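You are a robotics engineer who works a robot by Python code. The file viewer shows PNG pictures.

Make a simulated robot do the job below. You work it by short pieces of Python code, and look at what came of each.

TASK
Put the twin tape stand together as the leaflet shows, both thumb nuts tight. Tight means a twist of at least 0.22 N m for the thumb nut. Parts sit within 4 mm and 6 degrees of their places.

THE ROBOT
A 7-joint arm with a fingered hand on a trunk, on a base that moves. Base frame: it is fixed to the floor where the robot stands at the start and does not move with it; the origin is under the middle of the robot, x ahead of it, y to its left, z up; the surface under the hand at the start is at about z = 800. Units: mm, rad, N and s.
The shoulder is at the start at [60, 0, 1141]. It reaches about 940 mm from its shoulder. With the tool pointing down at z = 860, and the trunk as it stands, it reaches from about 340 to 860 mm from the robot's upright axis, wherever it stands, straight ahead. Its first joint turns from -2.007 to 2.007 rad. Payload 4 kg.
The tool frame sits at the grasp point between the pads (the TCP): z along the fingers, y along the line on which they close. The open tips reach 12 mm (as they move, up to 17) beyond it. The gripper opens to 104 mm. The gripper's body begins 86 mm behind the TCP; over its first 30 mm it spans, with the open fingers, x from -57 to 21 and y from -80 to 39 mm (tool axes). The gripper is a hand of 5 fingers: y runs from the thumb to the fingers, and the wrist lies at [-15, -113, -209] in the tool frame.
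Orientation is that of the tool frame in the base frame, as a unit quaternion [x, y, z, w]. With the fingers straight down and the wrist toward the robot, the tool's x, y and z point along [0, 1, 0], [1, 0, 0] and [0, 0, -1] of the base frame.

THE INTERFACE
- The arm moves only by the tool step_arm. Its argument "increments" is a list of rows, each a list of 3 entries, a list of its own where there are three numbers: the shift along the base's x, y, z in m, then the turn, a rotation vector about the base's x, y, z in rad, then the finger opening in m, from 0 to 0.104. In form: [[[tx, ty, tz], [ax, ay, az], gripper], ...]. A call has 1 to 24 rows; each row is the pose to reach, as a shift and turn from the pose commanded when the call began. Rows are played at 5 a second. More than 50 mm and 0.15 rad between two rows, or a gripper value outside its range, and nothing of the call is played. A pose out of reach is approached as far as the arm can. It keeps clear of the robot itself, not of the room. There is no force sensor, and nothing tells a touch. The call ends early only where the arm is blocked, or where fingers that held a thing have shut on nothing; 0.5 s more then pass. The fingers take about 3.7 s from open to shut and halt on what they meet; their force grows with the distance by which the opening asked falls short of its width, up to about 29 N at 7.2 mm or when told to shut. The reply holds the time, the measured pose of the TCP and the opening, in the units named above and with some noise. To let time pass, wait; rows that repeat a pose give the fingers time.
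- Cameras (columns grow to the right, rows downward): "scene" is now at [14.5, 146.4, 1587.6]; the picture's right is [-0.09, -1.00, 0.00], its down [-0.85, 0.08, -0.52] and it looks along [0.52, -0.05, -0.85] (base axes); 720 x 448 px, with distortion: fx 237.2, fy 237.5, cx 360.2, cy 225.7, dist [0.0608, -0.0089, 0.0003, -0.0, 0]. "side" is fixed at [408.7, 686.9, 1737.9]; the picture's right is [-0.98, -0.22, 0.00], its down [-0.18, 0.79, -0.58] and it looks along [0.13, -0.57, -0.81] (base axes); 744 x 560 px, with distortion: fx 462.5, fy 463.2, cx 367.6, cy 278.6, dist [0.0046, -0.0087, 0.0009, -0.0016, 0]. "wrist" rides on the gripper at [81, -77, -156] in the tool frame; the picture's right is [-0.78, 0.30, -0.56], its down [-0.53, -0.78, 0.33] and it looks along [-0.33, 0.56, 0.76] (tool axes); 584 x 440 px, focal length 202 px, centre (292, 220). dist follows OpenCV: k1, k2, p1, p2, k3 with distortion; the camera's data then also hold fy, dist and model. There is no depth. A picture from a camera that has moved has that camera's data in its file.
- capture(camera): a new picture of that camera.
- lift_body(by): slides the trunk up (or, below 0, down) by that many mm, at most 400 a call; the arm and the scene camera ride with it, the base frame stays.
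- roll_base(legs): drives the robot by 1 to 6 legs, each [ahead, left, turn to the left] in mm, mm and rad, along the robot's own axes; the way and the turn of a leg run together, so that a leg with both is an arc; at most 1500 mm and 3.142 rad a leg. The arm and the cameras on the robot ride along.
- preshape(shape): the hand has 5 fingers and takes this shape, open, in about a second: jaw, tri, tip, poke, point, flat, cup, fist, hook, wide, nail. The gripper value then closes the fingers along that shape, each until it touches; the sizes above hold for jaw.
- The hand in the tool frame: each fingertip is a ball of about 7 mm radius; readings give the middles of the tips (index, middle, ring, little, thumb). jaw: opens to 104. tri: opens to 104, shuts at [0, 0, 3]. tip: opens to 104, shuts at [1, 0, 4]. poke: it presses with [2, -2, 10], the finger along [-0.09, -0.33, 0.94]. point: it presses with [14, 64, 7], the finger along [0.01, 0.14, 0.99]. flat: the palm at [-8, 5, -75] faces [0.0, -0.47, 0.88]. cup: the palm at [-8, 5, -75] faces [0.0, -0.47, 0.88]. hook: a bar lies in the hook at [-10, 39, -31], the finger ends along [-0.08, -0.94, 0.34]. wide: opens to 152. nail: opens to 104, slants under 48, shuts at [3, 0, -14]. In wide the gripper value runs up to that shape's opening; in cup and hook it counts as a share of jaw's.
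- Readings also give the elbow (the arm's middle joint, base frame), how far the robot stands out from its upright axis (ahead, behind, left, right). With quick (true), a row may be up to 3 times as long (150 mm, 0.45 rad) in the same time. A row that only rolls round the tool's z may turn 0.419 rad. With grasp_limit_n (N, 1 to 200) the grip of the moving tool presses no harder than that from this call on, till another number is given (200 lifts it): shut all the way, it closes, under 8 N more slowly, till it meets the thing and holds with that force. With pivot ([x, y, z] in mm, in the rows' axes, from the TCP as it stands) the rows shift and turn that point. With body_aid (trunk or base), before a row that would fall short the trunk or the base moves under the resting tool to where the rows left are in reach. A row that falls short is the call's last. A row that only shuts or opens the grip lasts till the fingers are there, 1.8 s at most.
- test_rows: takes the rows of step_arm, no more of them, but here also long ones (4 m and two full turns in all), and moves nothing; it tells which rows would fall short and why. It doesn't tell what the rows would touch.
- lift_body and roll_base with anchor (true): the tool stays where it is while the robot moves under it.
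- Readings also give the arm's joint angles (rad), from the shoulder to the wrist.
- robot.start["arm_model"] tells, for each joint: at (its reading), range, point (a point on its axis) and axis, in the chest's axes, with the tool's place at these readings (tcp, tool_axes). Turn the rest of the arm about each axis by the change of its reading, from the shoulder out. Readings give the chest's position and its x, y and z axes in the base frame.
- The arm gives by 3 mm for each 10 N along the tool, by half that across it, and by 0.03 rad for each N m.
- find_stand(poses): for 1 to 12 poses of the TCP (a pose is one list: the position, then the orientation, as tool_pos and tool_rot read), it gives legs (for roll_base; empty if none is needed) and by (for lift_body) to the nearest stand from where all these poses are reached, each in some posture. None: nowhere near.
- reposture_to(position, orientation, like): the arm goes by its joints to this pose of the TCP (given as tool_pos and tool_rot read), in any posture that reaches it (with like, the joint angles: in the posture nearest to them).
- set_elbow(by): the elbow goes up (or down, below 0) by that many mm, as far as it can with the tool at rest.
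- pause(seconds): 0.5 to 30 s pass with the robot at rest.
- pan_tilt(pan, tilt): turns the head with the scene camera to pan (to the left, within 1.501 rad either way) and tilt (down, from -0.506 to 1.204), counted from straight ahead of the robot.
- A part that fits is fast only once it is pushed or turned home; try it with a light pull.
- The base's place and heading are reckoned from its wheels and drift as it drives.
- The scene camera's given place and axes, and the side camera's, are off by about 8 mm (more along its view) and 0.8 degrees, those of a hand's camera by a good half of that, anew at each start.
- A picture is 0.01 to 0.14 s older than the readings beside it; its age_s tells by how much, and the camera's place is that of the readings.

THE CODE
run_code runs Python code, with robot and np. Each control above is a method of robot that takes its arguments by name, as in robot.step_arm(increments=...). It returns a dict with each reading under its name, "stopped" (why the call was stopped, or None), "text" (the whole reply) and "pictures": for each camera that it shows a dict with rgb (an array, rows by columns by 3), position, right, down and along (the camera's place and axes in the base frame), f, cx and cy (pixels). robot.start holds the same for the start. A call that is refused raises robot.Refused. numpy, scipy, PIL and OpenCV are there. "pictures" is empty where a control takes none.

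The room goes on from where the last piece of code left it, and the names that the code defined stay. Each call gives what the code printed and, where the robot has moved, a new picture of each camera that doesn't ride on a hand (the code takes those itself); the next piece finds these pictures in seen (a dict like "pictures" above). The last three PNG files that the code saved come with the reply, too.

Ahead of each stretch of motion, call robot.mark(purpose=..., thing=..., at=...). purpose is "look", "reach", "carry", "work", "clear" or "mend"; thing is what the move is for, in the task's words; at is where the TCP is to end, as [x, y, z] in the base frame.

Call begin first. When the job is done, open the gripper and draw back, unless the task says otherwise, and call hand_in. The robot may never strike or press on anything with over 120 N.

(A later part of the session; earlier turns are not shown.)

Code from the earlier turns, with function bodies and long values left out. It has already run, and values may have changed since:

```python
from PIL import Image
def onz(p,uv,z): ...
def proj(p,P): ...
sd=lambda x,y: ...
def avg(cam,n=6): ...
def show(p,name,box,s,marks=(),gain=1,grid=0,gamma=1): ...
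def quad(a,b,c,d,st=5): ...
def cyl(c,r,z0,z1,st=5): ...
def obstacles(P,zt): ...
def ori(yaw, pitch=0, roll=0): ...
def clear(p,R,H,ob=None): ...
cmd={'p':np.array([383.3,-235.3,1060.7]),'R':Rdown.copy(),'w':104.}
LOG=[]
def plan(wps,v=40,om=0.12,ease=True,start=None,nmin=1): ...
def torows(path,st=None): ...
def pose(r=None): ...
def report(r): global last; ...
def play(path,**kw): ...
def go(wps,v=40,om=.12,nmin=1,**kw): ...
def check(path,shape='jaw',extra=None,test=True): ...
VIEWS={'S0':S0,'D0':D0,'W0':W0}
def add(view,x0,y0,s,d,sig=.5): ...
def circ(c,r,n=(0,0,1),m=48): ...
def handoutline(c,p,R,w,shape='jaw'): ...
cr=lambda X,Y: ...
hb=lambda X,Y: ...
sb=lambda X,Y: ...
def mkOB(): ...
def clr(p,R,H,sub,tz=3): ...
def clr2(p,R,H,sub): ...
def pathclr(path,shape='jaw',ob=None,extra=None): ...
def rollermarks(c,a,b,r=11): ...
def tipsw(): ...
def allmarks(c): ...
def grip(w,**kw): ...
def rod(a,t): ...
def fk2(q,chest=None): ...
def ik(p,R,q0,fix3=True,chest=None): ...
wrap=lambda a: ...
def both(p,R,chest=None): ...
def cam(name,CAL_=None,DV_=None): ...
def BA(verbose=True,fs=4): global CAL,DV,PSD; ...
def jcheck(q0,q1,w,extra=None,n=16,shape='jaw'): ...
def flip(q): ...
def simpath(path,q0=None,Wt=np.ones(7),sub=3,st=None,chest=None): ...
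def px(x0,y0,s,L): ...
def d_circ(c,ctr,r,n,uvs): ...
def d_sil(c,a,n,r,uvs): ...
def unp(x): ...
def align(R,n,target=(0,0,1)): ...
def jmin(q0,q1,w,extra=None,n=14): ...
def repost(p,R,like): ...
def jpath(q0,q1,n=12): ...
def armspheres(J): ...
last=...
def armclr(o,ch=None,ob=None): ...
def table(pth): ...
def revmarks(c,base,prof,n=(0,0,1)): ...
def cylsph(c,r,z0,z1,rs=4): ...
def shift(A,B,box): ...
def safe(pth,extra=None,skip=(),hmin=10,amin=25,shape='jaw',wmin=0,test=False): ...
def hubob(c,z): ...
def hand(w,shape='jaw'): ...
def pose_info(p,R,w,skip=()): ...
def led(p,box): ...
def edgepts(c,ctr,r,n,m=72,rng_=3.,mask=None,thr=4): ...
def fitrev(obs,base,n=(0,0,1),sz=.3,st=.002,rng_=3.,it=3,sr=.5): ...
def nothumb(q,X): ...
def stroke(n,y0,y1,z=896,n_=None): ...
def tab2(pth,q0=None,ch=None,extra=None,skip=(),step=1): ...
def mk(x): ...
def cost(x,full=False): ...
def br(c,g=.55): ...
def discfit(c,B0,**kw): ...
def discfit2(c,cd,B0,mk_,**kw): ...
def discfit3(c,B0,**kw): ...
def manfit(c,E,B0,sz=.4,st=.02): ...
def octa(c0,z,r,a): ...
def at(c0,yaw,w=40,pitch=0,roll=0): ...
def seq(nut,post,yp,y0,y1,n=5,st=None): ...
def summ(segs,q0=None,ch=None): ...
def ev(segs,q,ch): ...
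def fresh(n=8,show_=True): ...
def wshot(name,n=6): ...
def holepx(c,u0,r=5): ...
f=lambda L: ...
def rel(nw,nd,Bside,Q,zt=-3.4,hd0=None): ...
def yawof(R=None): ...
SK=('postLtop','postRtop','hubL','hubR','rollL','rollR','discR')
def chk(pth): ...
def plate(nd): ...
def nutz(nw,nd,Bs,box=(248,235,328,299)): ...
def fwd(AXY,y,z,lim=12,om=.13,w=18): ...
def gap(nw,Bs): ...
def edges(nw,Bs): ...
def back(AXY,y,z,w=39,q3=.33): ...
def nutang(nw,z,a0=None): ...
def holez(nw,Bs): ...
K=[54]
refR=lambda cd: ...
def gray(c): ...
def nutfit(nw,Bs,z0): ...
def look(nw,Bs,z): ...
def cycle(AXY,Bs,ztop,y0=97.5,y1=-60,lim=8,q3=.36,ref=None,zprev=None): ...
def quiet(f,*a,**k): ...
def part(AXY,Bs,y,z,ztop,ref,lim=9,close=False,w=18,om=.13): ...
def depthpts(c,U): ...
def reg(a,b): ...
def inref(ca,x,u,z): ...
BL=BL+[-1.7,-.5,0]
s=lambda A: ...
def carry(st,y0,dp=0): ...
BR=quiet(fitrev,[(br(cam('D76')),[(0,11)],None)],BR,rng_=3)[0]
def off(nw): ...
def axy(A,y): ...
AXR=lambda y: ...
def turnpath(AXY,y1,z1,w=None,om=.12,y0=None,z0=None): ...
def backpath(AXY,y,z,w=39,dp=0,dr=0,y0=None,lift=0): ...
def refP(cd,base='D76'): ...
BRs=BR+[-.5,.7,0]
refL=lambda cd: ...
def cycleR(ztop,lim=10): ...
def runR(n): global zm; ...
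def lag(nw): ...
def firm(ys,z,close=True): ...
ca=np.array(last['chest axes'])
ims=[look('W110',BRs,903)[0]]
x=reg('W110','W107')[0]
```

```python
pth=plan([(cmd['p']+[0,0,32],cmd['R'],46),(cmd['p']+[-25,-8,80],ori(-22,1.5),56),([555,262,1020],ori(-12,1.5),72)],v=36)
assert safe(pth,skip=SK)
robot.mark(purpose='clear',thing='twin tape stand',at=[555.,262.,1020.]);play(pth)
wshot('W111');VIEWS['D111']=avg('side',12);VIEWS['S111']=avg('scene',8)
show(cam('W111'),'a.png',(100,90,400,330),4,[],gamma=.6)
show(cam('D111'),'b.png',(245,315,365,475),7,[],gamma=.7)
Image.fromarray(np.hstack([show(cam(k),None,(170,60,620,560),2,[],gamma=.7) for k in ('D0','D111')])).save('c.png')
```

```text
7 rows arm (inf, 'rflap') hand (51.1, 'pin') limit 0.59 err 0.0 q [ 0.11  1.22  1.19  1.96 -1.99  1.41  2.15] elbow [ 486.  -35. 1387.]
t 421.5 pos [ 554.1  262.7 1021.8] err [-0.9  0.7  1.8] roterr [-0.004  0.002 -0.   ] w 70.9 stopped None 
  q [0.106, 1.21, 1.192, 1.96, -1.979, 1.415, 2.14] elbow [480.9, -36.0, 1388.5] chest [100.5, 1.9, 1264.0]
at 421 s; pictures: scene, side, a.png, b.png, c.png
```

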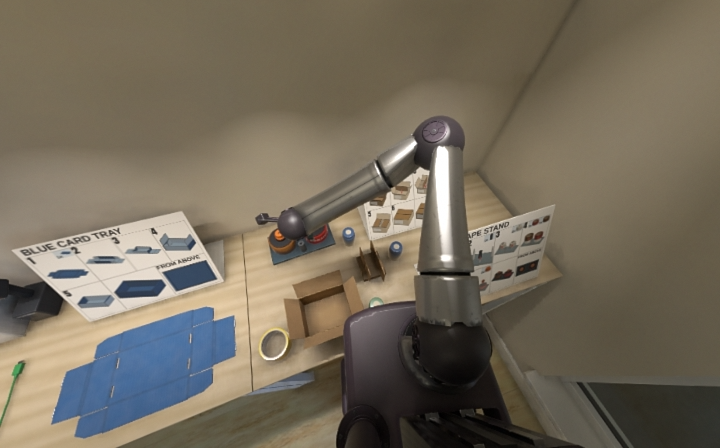

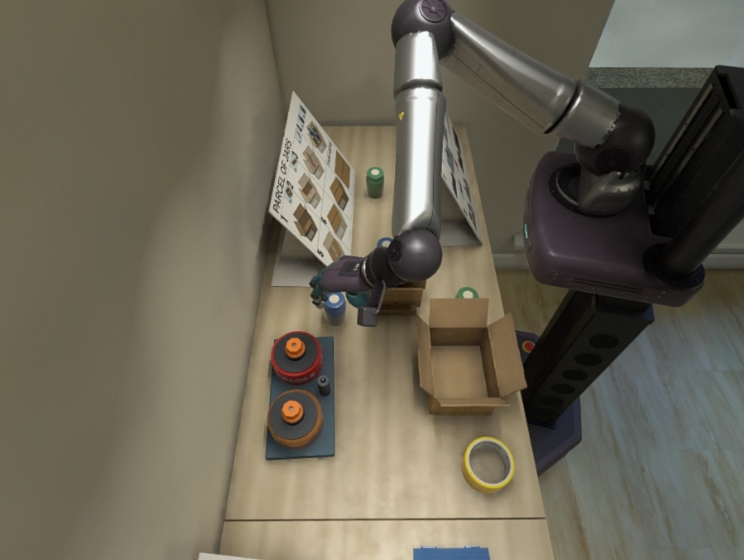

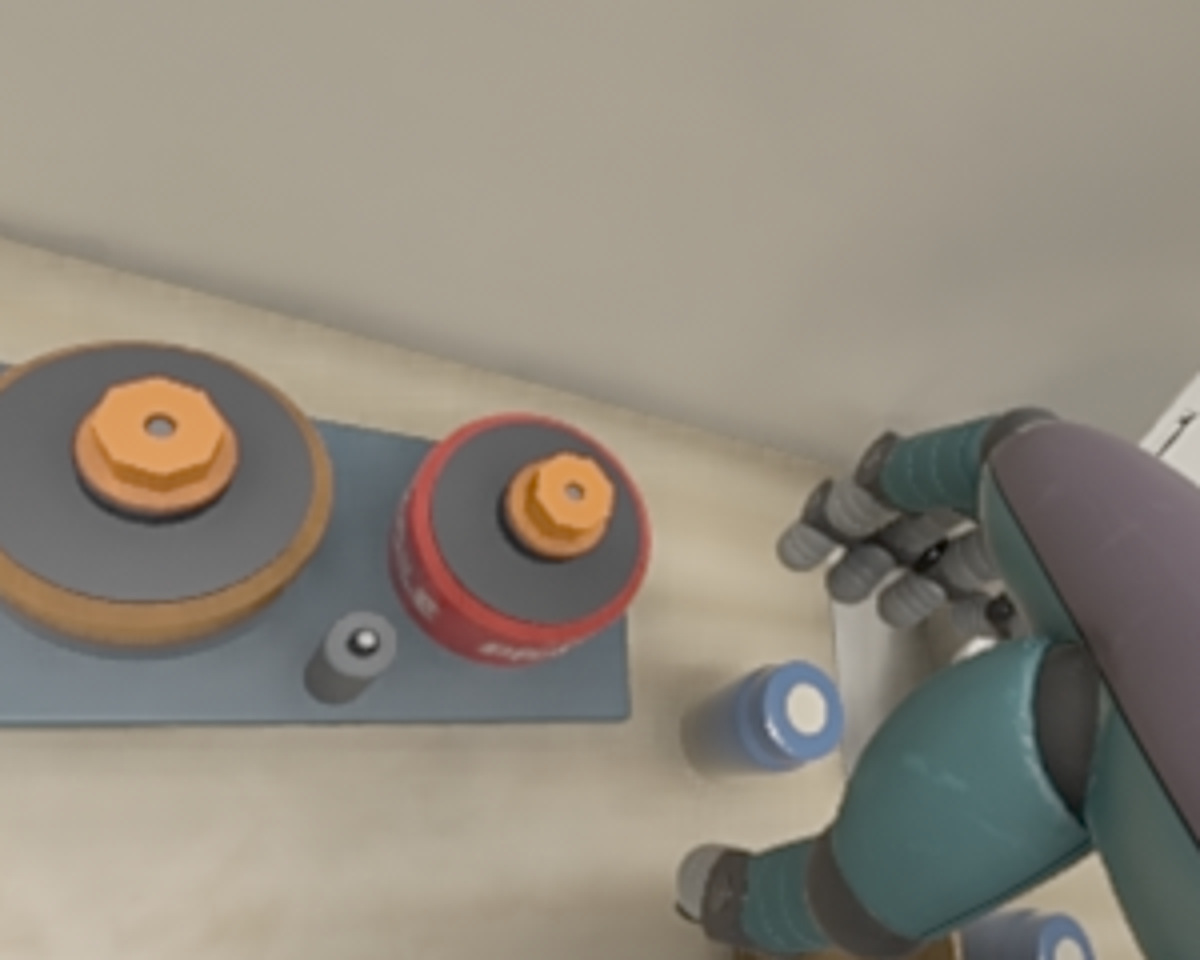

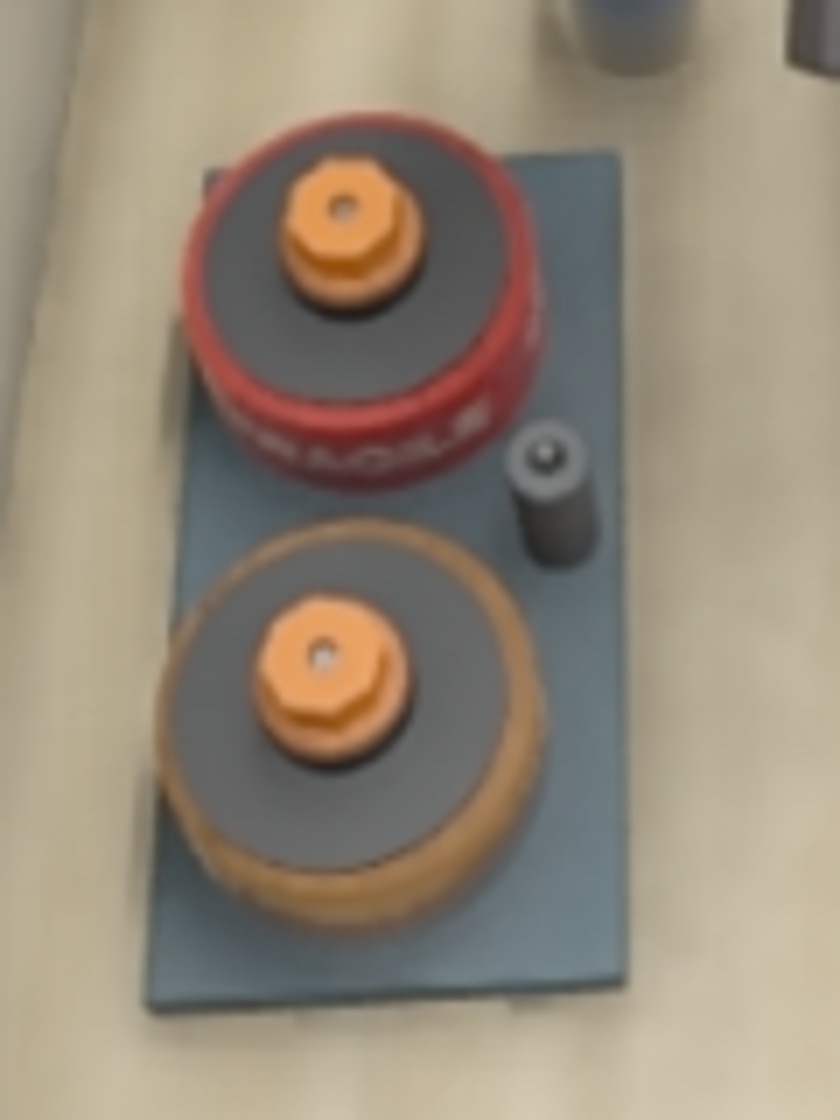

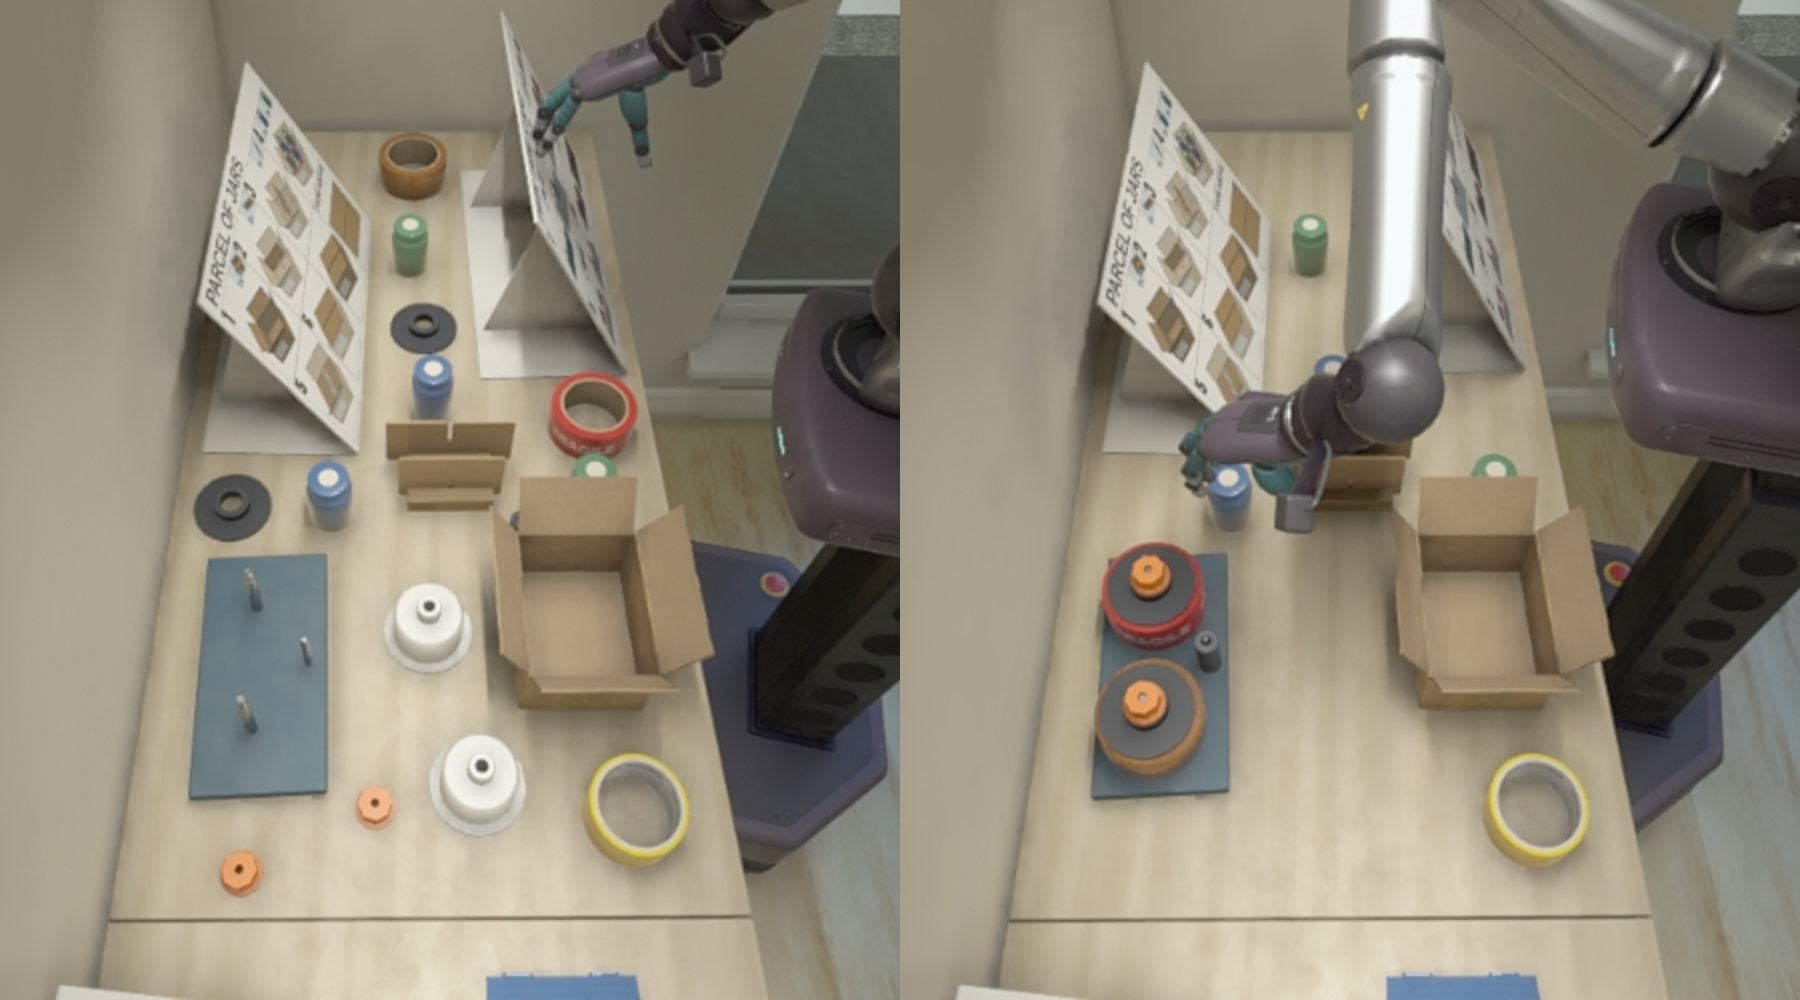

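```python
cd=cam('D111');c=cam('W111')
for nm,B_,ud,uw in [('L',BL,(324,656),(160,425)),('R',BR,(344,207),(574,491))]:
    ud=px(245,315,7,[ud])[0];uw=px(100,90,4,[uw])[0];zs=np.arange(895,912,.05)
    d=np.linalg.norm(proj(cd,np.c_[np.tile(B_[:2],(len(zs),1)),zs])-ud,axis=1);print(nm,'side z',zs[d.argmin()].round(1),d.min().round(2),'wrist xy at 903',onz(c,uw,903),B_)
for k in ['S0','S1','S2','S5']: 
    p=VIEWS[k];print(k,np.round(p['position']),np.round(p['along'],2))
show(VIEWS['S0'],'a.png',(400,130,580,300),7,[],gamma=.8)
show(VIEWS['S111'],'b.png',(440,190,570,310),8,[],gamma=.8)
```

```text
L side z 903.5 0.04 wrist xy at 903 [618.086 420.081 903.   ] [617.411 420.511 881.702]
R side z 903.1 0.43 wrist xy at 903 [653.376 293.191 903.   ] [654.183 293.146 881.704]
S0 [  14.  146. 1588.] [ 0.52 -0.05 -0.85]
S1 [  16.  147. 1588.] [ 0.52 -0.05 -0.85]
S2 [  16.  147. 1587.] [ 0.52 -0.05 -0.85]
S5 [  16.  150. 1587.] [ 0.52 -0.05 -0.85]
at 421 s; pictures: a.png, b.png
```

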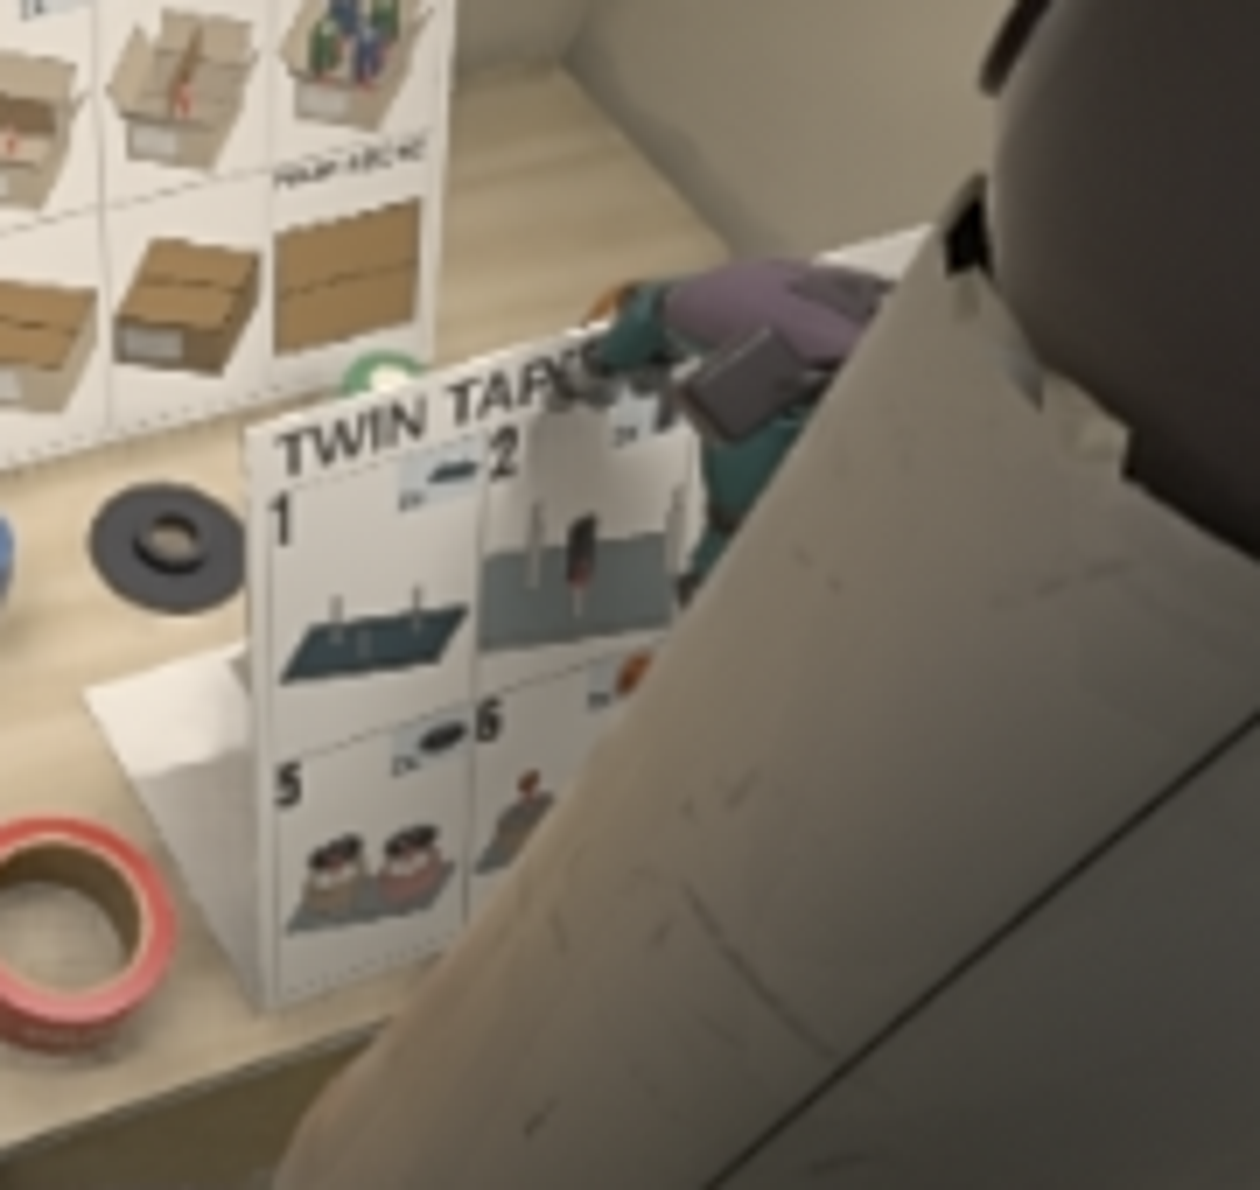

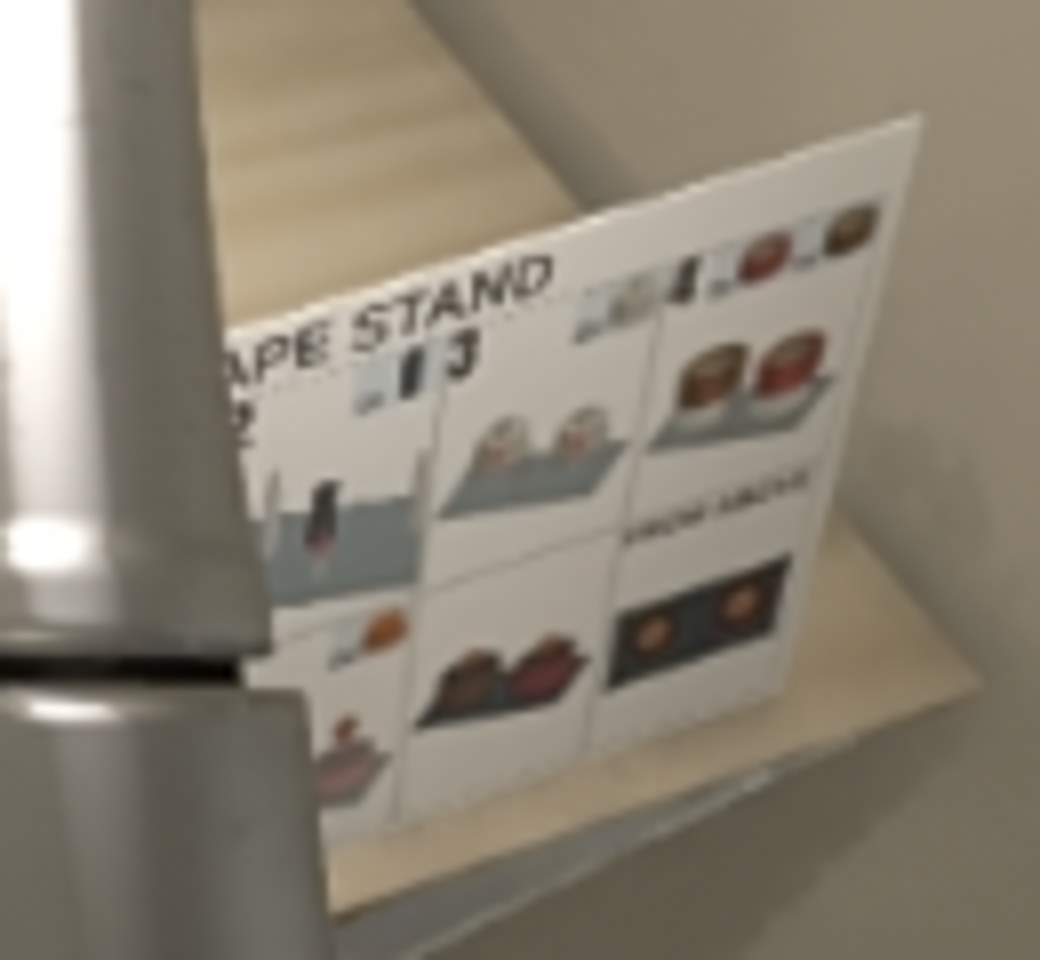

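Request:
hand_in()

```text
Handed in.
```

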